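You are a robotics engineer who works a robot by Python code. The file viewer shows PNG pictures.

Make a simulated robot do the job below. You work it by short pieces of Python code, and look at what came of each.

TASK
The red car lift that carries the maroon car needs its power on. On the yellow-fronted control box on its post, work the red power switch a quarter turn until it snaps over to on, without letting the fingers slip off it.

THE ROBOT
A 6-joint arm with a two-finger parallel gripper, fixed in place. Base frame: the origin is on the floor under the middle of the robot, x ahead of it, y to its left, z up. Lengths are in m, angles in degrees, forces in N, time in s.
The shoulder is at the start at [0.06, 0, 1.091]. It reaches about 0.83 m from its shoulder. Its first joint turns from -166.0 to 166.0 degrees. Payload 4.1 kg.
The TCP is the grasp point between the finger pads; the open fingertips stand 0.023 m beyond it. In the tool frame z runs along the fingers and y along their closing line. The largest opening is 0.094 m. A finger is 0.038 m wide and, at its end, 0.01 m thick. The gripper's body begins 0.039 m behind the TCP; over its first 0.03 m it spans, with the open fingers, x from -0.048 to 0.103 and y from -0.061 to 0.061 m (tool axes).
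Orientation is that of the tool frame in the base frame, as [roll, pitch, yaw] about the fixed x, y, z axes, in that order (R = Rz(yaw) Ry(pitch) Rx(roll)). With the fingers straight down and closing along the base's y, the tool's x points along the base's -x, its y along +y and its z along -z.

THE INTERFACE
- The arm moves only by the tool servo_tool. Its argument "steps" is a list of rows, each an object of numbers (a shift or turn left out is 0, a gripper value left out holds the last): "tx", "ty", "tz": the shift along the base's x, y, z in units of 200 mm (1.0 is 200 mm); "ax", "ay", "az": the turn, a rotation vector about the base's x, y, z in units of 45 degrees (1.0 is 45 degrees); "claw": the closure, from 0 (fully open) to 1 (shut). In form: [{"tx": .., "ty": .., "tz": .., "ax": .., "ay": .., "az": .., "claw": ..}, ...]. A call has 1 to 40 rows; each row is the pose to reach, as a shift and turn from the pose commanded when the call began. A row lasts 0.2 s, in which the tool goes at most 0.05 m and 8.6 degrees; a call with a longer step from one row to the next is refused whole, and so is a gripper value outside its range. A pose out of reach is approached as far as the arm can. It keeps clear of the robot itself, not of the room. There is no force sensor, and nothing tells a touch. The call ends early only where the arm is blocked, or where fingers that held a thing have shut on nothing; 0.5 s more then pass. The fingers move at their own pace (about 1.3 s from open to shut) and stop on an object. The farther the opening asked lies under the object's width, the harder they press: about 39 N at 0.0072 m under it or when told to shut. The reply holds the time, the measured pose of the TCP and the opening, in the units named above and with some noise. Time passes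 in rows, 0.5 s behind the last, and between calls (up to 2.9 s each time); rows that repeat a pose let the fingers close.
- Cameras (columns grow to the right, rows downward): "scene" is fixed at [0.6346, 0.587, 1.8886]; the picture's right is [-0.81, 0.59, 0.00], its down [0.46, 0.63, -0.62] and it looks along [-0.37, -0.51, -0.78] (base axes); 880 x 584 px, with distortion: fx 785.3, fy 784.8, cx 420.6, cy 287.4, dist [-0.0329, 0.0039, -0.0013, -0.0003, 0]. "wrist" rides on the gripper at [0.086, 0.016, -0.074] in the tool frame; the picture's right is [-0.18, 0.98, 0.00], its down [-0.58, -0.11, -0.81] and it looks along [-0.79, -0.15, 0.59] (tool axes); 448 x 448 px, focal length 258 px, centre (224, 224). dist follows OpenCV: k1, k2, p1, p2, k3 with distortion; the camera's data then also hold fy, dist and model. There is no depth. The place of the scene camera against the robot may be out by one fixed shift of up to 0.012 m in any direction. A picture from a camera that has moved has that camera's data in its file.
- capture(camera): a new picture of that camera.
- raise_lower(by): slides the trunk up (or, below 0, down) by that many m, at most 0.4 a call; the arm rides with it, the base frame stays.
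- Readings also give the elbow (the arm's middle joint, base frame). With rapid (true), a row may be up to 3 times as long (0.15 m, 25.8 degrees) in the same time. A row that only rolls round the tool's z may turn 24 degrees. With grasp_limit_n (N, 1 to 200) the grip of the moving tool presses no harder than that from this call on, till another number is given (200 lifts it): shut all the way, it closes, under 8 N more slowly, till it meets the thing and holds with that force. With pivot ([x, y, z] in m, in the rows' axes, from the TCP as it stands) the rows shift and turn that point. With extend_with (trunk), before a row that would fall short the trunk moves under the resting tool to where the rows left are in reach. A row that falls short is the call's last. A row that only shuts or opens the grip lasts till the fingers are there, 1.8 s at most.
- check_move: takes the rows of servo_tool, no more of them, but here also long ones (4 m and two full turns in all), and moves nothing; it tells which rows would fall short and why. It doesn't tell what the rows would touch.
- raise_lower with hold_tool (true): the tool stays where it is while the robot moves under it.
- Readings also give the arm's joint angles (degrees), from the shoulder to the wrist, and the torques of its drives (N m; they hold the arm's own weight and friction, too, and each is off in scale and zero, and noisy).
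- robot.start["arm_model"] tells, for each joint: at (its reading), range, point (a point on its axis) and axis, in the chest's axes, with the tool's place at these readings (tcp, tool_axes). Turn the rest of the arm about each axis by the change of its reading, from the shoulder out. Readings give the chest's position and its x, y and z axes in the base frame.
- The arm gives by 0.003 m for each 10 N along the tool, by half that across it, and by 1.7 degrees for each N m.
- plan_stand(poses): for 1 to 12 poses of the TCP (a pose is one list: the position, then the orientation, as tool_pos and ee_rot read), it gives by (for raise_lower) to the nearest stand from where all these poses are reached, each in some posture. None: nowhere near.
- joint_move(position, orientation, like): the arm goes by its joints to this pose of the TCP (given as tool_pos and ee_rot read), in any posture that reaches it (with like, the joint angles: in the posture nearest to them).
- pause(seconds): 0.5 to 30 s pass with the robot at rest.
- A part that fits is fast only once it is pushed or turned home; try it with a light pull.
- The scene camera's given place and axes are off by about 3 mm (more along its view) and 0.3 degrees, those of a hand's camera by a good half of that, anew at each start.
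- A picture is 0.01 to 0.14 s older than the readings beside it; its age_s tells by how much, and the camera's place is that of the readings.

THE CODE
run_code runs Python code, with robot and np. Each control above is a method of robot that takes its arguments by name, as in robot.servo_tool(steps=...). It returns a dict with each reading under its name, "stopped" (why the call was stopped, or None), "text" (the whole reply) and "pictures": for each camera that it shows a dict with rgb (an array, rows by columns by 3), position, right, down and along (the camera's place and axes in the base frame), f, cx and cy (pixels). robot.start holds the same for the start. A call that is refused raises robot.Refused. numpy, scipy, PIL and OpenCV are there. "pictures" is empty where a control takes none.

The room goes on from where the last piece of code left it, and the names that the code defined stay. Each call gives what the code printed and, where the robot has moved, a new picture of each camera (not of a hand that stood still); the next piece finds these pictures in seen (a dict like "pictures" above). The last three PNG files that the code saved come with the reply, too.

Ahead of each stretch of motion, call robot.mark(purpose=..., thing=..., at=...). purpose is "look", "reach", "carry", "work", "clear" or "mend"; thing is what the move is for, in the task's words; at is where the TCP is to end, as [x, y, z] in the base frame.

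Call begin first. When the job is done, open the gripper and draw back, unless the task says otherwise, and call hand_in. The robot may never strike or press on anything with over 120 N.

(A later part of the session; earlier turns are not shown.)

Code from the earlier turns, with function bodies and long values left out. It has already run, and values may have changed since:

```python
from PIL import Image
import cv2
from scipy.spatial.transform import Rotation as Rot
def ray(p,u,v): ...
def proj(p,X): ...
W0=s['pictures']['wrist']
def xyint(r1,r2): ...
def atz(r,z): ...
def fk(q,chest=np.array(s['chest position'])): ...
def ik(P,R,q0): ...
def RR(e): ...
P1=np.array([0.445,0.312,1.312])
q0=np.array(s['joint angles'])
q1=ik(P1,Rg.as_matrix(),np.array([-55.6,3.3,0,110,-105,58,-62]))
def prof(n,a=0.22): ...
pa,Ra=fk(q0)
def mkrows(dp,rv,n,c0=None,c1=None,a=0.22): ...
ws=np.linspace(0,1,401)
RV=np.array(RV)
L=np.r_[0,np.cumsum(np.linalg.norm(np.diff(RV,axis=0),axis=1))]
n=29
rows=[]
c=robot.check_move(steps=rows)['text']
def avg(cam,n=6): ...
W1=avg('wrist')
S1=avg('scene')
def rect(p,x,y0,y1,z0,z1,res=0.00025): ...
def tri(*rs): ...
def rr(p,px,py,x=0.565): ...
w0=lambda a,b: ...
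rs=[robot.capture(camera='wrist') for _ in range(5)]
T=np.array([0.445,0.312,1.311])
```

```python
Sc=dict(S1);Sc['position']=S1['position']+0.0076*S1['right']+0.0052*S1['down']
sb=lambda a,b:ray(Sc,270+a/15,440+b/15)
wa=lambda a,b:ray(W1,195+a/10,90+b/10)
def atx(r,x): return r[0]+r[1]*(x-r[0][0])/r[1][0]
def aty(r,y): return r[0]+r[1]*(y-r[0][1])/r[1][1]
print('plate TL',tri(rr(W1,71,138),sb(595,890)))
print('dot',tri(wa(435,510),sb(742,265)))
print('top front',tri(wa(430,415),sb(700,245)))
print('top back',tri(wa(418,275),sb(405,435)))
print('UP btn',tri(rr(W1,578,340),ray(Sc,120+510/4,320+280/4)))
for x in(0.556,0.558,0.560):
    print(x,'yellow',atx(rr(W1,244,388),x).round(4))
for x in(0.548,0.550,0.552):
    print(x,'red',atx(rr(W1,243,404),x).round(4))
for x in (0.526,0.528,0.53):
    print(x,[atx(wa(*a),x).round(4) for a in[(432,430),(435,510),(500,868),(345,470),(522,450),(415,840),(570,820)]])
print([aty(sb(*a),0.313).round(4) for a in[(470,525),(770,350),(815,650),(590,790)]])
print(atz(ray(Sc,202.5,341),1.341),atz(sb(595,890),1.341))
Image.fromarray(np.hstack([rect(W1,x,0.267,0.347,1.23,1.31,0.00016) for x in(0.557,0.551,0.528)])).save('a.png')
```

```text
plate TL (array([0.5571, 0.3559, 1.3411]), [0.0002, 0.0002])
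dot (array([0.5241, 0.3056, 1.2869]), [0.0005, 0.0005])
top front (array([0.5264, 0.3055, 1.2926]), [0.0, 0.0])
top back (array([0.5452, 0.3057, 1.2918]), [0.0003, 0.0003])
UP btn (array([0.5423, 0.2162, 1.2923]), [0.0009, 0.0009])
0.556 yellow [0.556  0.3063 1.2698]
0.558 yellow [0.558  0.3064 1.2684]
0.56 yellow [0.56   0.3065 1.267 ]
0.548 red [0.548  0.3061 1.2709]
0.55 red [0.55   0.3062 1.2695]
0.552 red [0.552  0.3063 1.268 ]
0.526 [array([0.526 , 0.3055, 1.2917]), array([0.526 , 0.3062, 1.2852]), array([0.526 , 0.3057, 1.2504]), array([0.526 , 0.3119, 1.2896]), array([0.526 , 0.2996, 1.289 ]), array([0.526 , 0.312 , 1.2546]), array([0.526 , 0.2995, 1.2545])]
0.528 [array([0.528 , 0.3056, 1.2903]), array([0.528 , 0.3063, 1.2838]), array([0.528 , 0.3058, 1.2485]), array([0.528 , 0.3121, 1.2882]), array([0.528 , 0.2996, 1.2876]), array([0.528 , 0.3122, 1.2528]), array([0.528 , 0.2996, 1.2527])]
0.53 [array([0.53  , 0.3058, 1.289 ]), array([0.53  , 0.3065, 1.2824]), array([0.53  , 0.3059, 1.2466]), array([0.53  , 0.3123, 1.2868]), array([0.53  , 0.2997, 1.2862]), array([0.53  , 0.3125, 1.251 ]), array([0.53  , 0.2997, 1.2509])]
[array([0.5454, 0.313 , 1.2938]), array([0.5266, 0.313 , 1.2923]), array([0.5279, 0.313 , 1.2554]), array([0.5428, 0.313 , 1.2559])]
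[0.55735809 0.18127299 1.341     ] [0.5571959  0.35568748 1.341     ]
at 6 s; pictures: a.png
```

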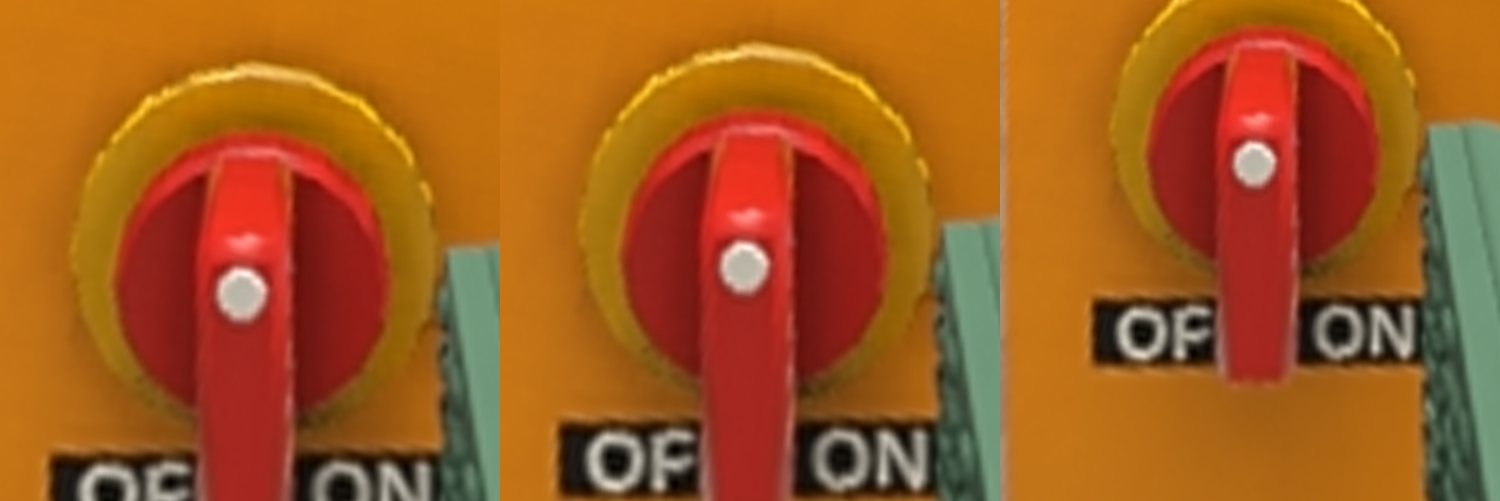

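```python
cur=np.array([0.4448,0.3116,1.3106]);G=np.array([0.519,0.306,1.2715])
d=G-cur
rows=[]
for w in prof(10,0.35):
    wl=1-(1-w)**1.8
    rows.append(dict(tx=float(d[0]*w/.2),ty=float(d[1]*wl/.2),tz=float(d[2]*wl/.2),claw=float(0.45+0.22*w)))
robot.mark(purpose='reach',thing='red power switch',at=G.tolist())
r=robot.servo_tool(steps=rows);print(r['text'])
W2=avg('wrist',3);S2=avg('scene',3)
print({k:v for k,v in W2.items() if k!='rgb'})
Image.fromarray(W2['rgb'][60:280,110:330]).resize((1100,1100),Image.BICUBIC).save('a.png')
Image.fromarray(S2['rgb'][400:540,260:400]).resize((1120,1120),Image.BICUBIC).save('b.png')
```

```text
t: 9.0
tool_pos: [0.5205, 0.3061, 1.2714]
ee_rot: [7.0, -89.9, 173.1]
width: 0.0299
joint angles: [-47.1, 11.8, 0.0, 104.9, -112.8, 52.5, -55.5]
joint torques: [0.03, -10.38, -0.61, -6.84, -0.66, 0.53, -0.14]
elbow: [0.1307, 0.074, 1.3903]
joints allow a turn about the tool's z of: [220.0, -110.0]
trunk travel left (down, up): [-0.521, 0.069]
chest position: [-0.0003, 0.0006, 1.0924]
chest axes: [[1.0, 0.0, -0.0001], [0.0, 1.0, -0.0002], [0.0001, 0.0002, 1.0]]
{'position': array([0.4465, 0.2907, 1.357 ]), 'right': array([ 0.0036, -0.983 , -0.184 ]), 'down': array([-0.8058,  0.1061, -0.5826]), 'along': array([ 0.5922,  0.1504, -0.7916]), 'f': 257.7, 'cx': 224.0, 'cy': 224.0, 'age_s': 0.044}
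at 9 s; pictures: scene, wrist, a.png, b.png
```

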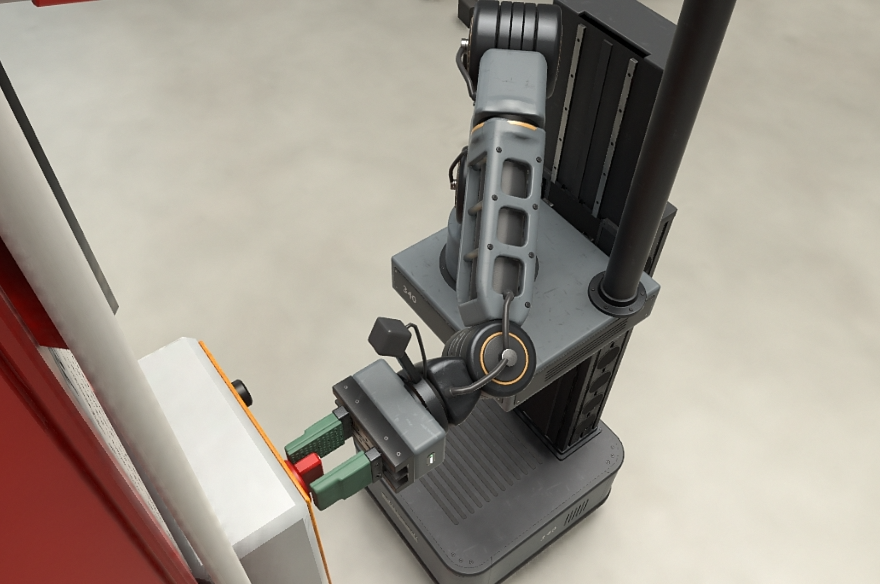

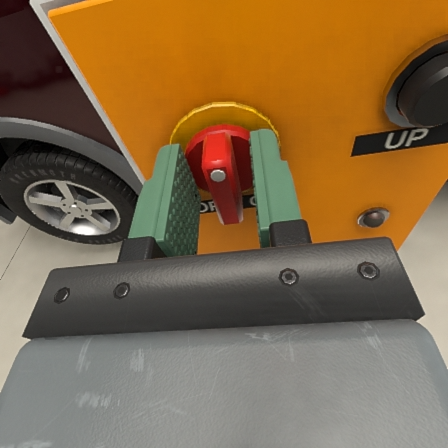

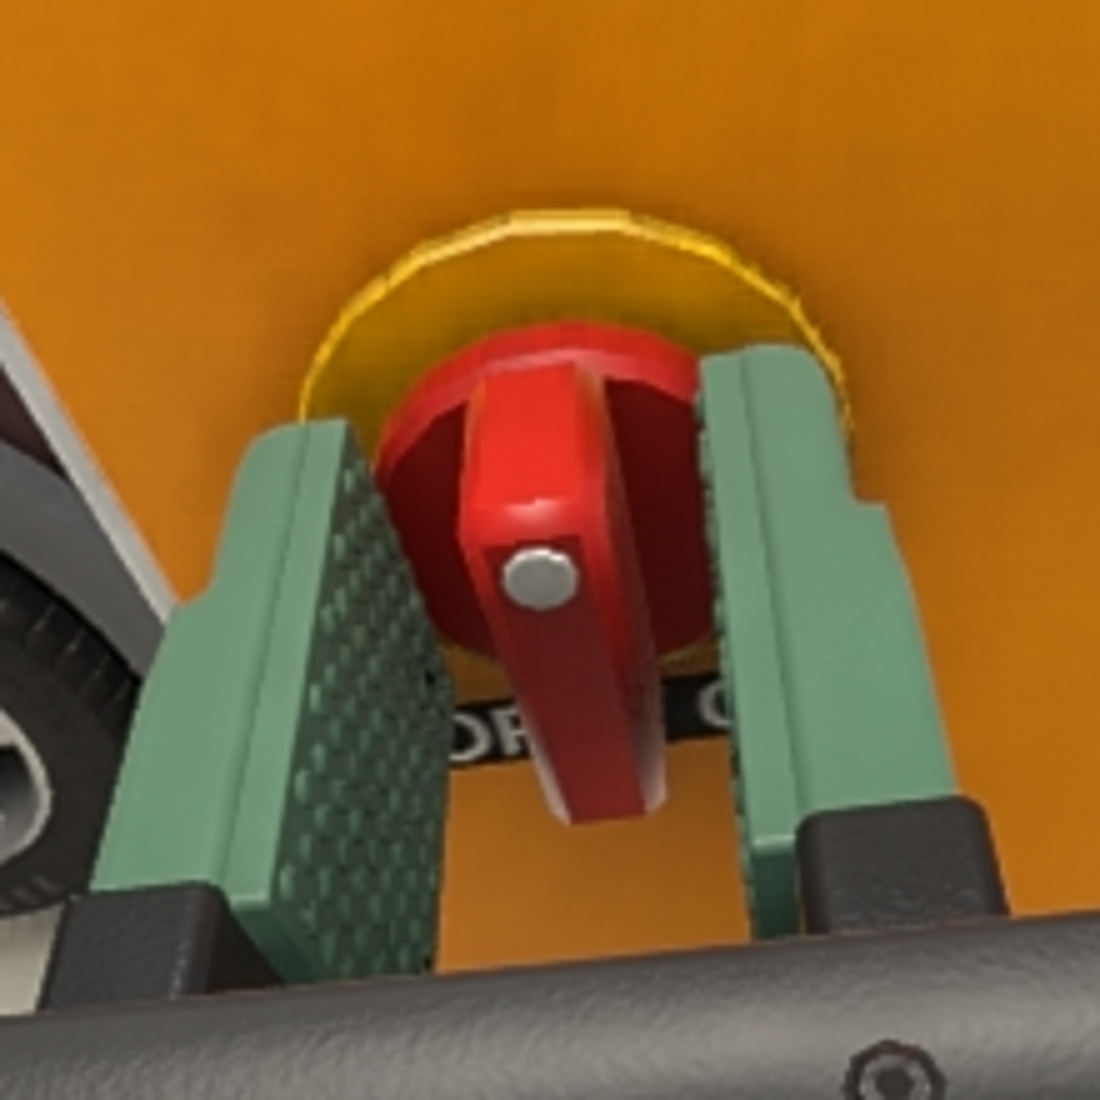

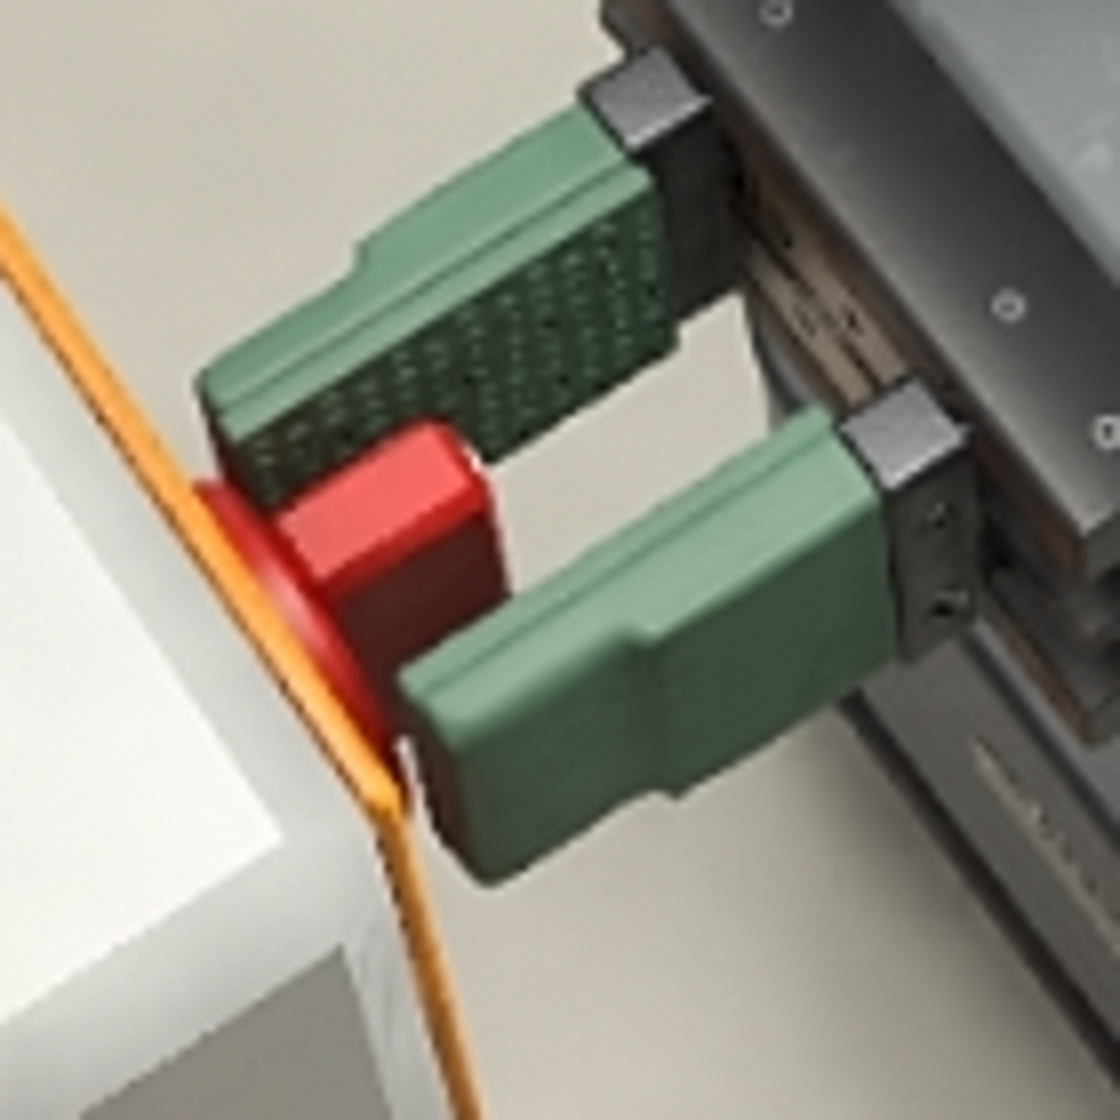

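```python
w2=lambda a,b:ray(W2,110+a/5,60+b/5)
s2=lambda a,b:ray(Sc,260+a/8,400+b/8)
print('R tip',tri(w2(698,357),s2(236,442)))
print('L tip',tri(w2(347,419),s2(398,677)))
print('dot',tri(w2(540,580),sb(742,265)),tri(w2(540,580),wa(435,510)))
print('top front',tri(w2(530,500),sb(700,245)))
print('top back',tri(w2(530,370),sb(405,435)))
for x in(0.525,0.527):print([atx(w2(*a),x).round(4) for a in[(532,541),(608,820)]])
from scipy.optimize import least_squares
def circ(pts):
    pts=np.array(pts)[:,1:]
    return least_squares(lambda c:np.linalg.norm(pts-c[:2],axis=1)-c[2],[.306,1.27,.02]).x.round(4)
for x in(0.555,0.557):print('yellow',circ([atx(w2(*a),x) for a in[(303,410),(340,325),(415,262),(510,230),(630,228),(720,255),(795,312),(838,385),(850,430)]]))
for x in(0.546,0.548):print('red',circ([atx(w2(*a),x) for a in[(382,470),(420,410),(470,378),(560,355),(640,365),(690,388),(450,640),(490,657),(670,652),(710,630)]]))
```

```text
R tip (array([0.5438, 0.2916, 1.2913]), [0.0008, 0.0008])
L tip (array([0.5436, 0.3233, 1.2907]), [0.0005, 0.0005])
dot (array([0.5238, 0.3059, 1.2869]), [0.0008, 0.0008]) (array([0.5202, 0.3059, 1.2895]), [0.0001, 0.0001])
top front (array([0.5263, 0.3059, 1.2927]), [0.0004, 0.0004])
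top back (array([0.545 , 0.3062, 1.2918]), [0.0008, 0.0008])
[array([0.525 , 0.3067, 1.2894]), array([0.525 , 0.3068, 1.2514])]
[array([0.527 , 0.3071, 1.2877]), array([0.527 , 0.3072, 1.2487])]
yellow [0.3069 1.2703 0.0286]
yellow [0.3072 1.2687 0.0291]
red [0.3068 1.2715 0.0201]
red [0.3071 1.2698 0.0205]
at 9 s; pictures: none, as the robot has not moved
```

```python
robot.mark(purpose='reach',thing='red power switch',at=[0.5195,0.3056,1.271])
c=dict(tx=-0.0005/.2,ty=-0.0006/.2,tz=-0.0006/.2)
r=robot.servo_tool(steps=[dict(c,claw=0.75),dict(c,claw=1.0)]);print(r['text'])
```

```text
t: 10.0
tool_pos: [0.5199, 0.3054, 1.27]
ee_rot: [5.1, -89.7, 175.0]
width: 0.0122
joint angles: [-47.2, 11.7, 0.0, 105.2, -113.0, 52.7, -55.2]
joint torques: [-0.6, -10.58, -0.69, -6.86, -0.76, 0.38, -0.13]
elbow: [0.1282, 0.0699, 1.389]
joints allow a turn about the tool's z of: [220.0, -110.0]
trunk travel left (down, up): [-0.521, 0.069]
chest position: [-0.0004, 0.0004, 1.0924]
chest axes: [[1.0, -0.0001, 0.0], [0.0001, 1.0, 0.0], [0.0, 0.0, 1.0]]
at 10 s; pictures: scene, wrist
```

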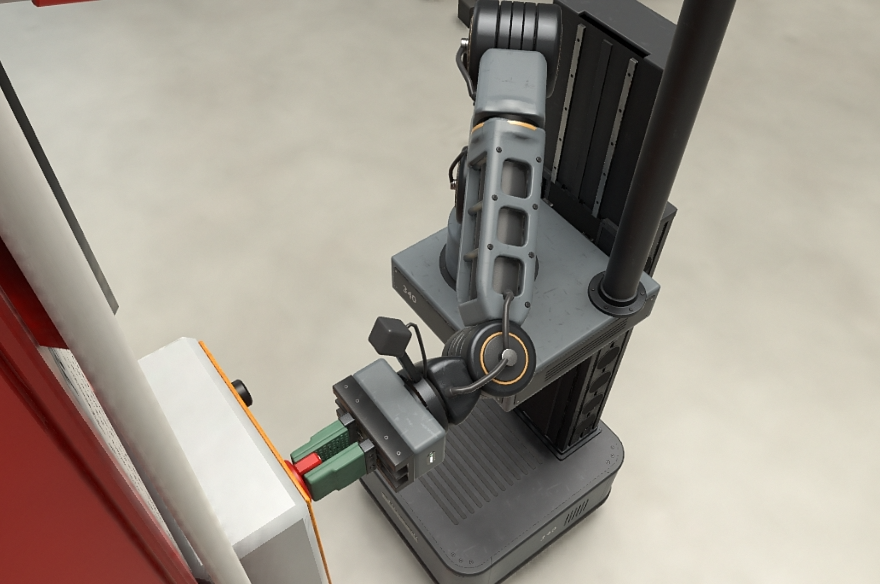

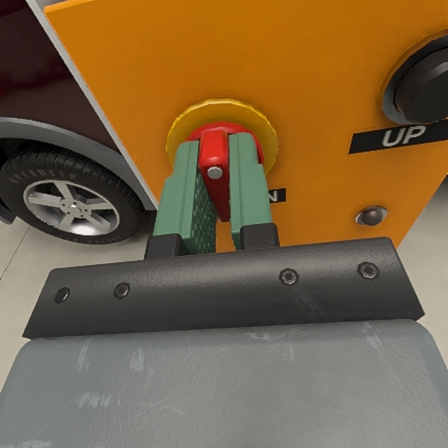

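```python
robot.mark(purpose='work',thing='red power switch',at=[0.5195,0.3056,1.271])
r=robot.servo_tool(steps=[dict(ax=a/45,claw=1.0) for a in(3,8,14,20)]);print(r['text'])
if r['stopped'] is None and r['width']<0.016:
    r=robot.servo_tool(steps=[dict(ax=a/45,claw=1.0) for a in(5,11,17,23,29,35,41,47,53,59,64,68,70)]);print(r['text'])
```

```text
t: 11.2
tool_pos: [0.5199, 0.3054, 1.27]
ee_rot: [-89.4, -70.1, -90.6]
width: 0.0122
joint angles: [-47.2, 11.7, 0.0, 105.2, -112.9, 52.8, -35.4]
joint torques: [-1.8, -10.84, -0.7, -6.86, -0.8, 0.37, -0.08]
elbow: [0.1268, 0.0697, 1.3907]
joints allow a turn about the tool's z of: [200.0, -130.0]
trunk travel left (down, up): [-0.521, 0.069]
chest position: [-0.0002, 0.0003, 1.0925]
chest axes: [[1.0, -0.0002, -0.0002], [0.0002, 1.0, 0.0001], [0.0002, -0.0001, 1.0]]
t: 14.0
tool_pos: [0.5199, 0.3054, 1.27]
ee_rot: [-90.0, -0.2, -90.2]
width: 0.0122
joint angles: [-47.3, 11.7, 0.0, 105.0, -112.5, 52.9, 34.3]
joint torques: [-1.92, -11.65, -0.7, -7.84, -1.01, 0.4, -0.13]
elbow: [0.1271, 0.0716, 1.3901]
joints allow a turn about the tool's z of: [130.0, -200.0]
trunk travel left (down, up): [-0.521, 0.069]
chest position: [-0.0001, 0.0003, 1.0924]
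chest axes: [[1.0, -0.0001, -0.0003], [0.0001, 1.0, 0.0001], [0.0003, -0.0001, 1.0]]
at 14 s; pictures: scene, wrist
```

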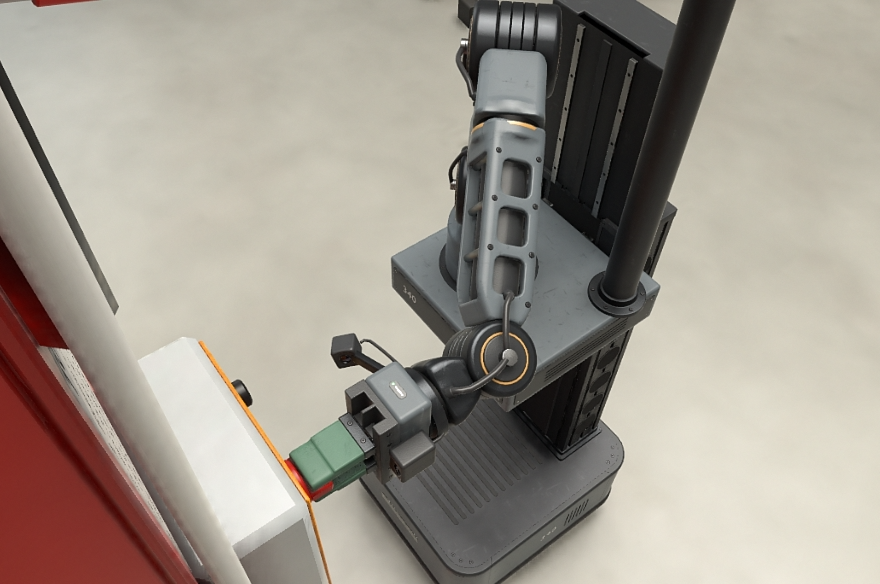

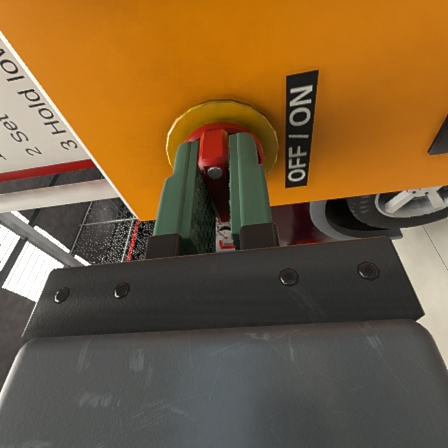

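```python
W3=seen['wrist']
D=np.array([-0.10,-0.06,0.0])
t=dict(W3);t['position']=W3['position']+D
print(proj(t,[0.555,0.216,1.2]),proj(t,[0.53,0.306,1.271]),proj(t,[0.555,0.29,1.14]))
robot.mark(purpose='clear',thing='red power switch',at=(np.array([0.5199,0.3054,1.2705])+D).tolist())
rows=[dict(claw=0.6)]
for w in prof(9,0.35):
    l=max(0,(w-0.3)/0.7)**1.4
    rows.append(dict(tx=float(D[0]*w/.2),ty=float(D[1]*l/.2),claw=float(max(0,0.6*(1-w)))))
r=robot.servo_tool(steps=rows);print(r['text'])
W4=avg('wrist',3);S4=avg('scene',3)
Image.fromarray(rect(W4,0.557,0.16,0.38,1.08,1.38,0.0003)).save('a.png')
Image.fromarray(S4['rgb'][420:530,250:360]).resize((880,880),Image.BICUBIC).save('b.png')
```

```text
[325.25278016  -2.32140744] [235.24049016 154.12581235] [389.46608084  95.74413998]
t: 16.9
tool_pos: [0.4189, 0.2454, 1.27]
ee_rot: [-89.8, -0.1, -89.8]
width: 0.092
joint angles: [-53.4, -7.6, 0.0, 127.3, -110.4, 58.8, 35.3]
joint torques: [-0.08, -6.64, -0.69, -6.42, -0.73, 0.56, -0.1]
elbow: [0.0584, -0.0025, 1.4075]
joints allow a turn about the tool's z of: [130.0, -200.0]
trunk travel left (down, up): [-0.521, 0.069]
chest position: [-0.0004, 0.0006, 1.0924]
chest axes: [[1.0, 0.0, 0.0], [0.0, 1.0, -0.0002], [0.0, 0.0002, 1.0]]
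at 17 s; pictures: scene, wrist, a.png, b.png
```

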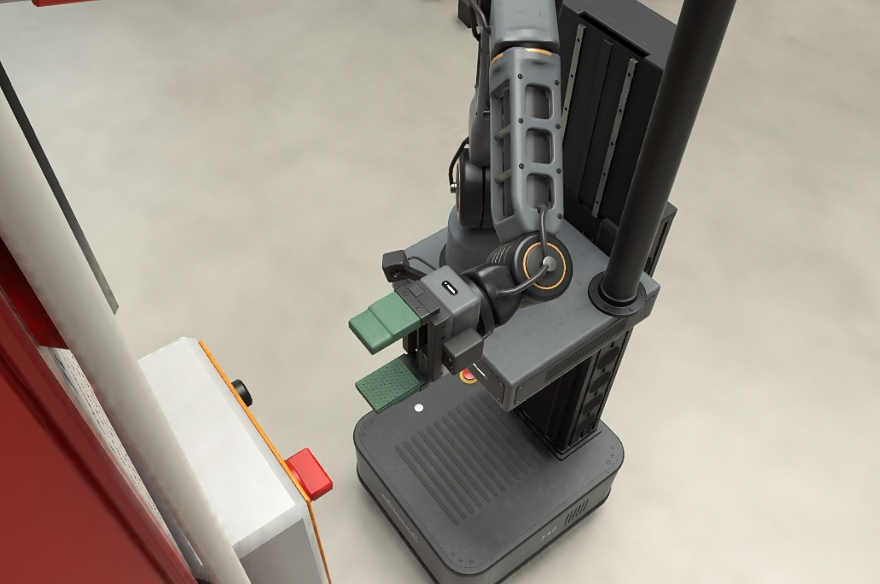

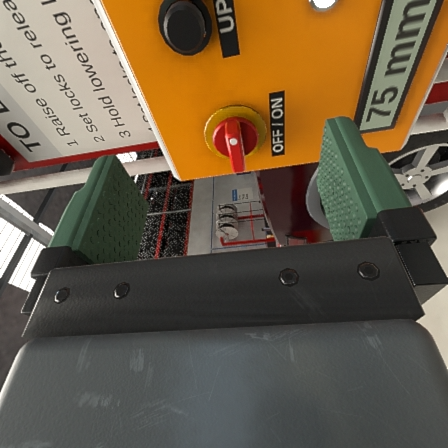

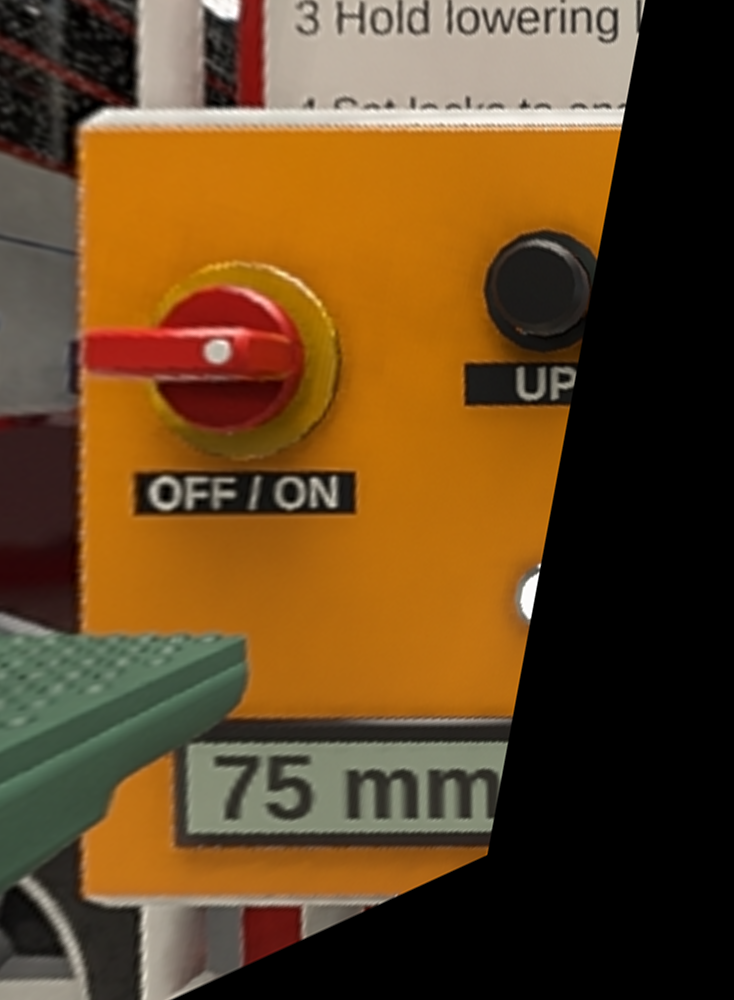

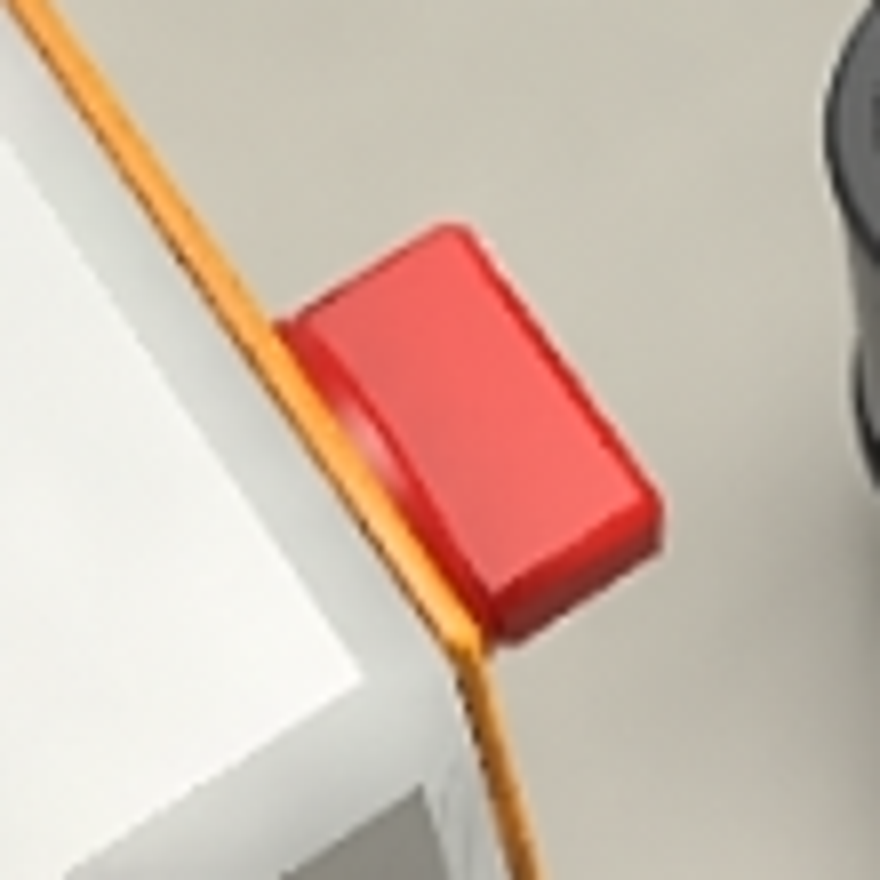

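Request:
hand_in()

```text
Handed in.
```

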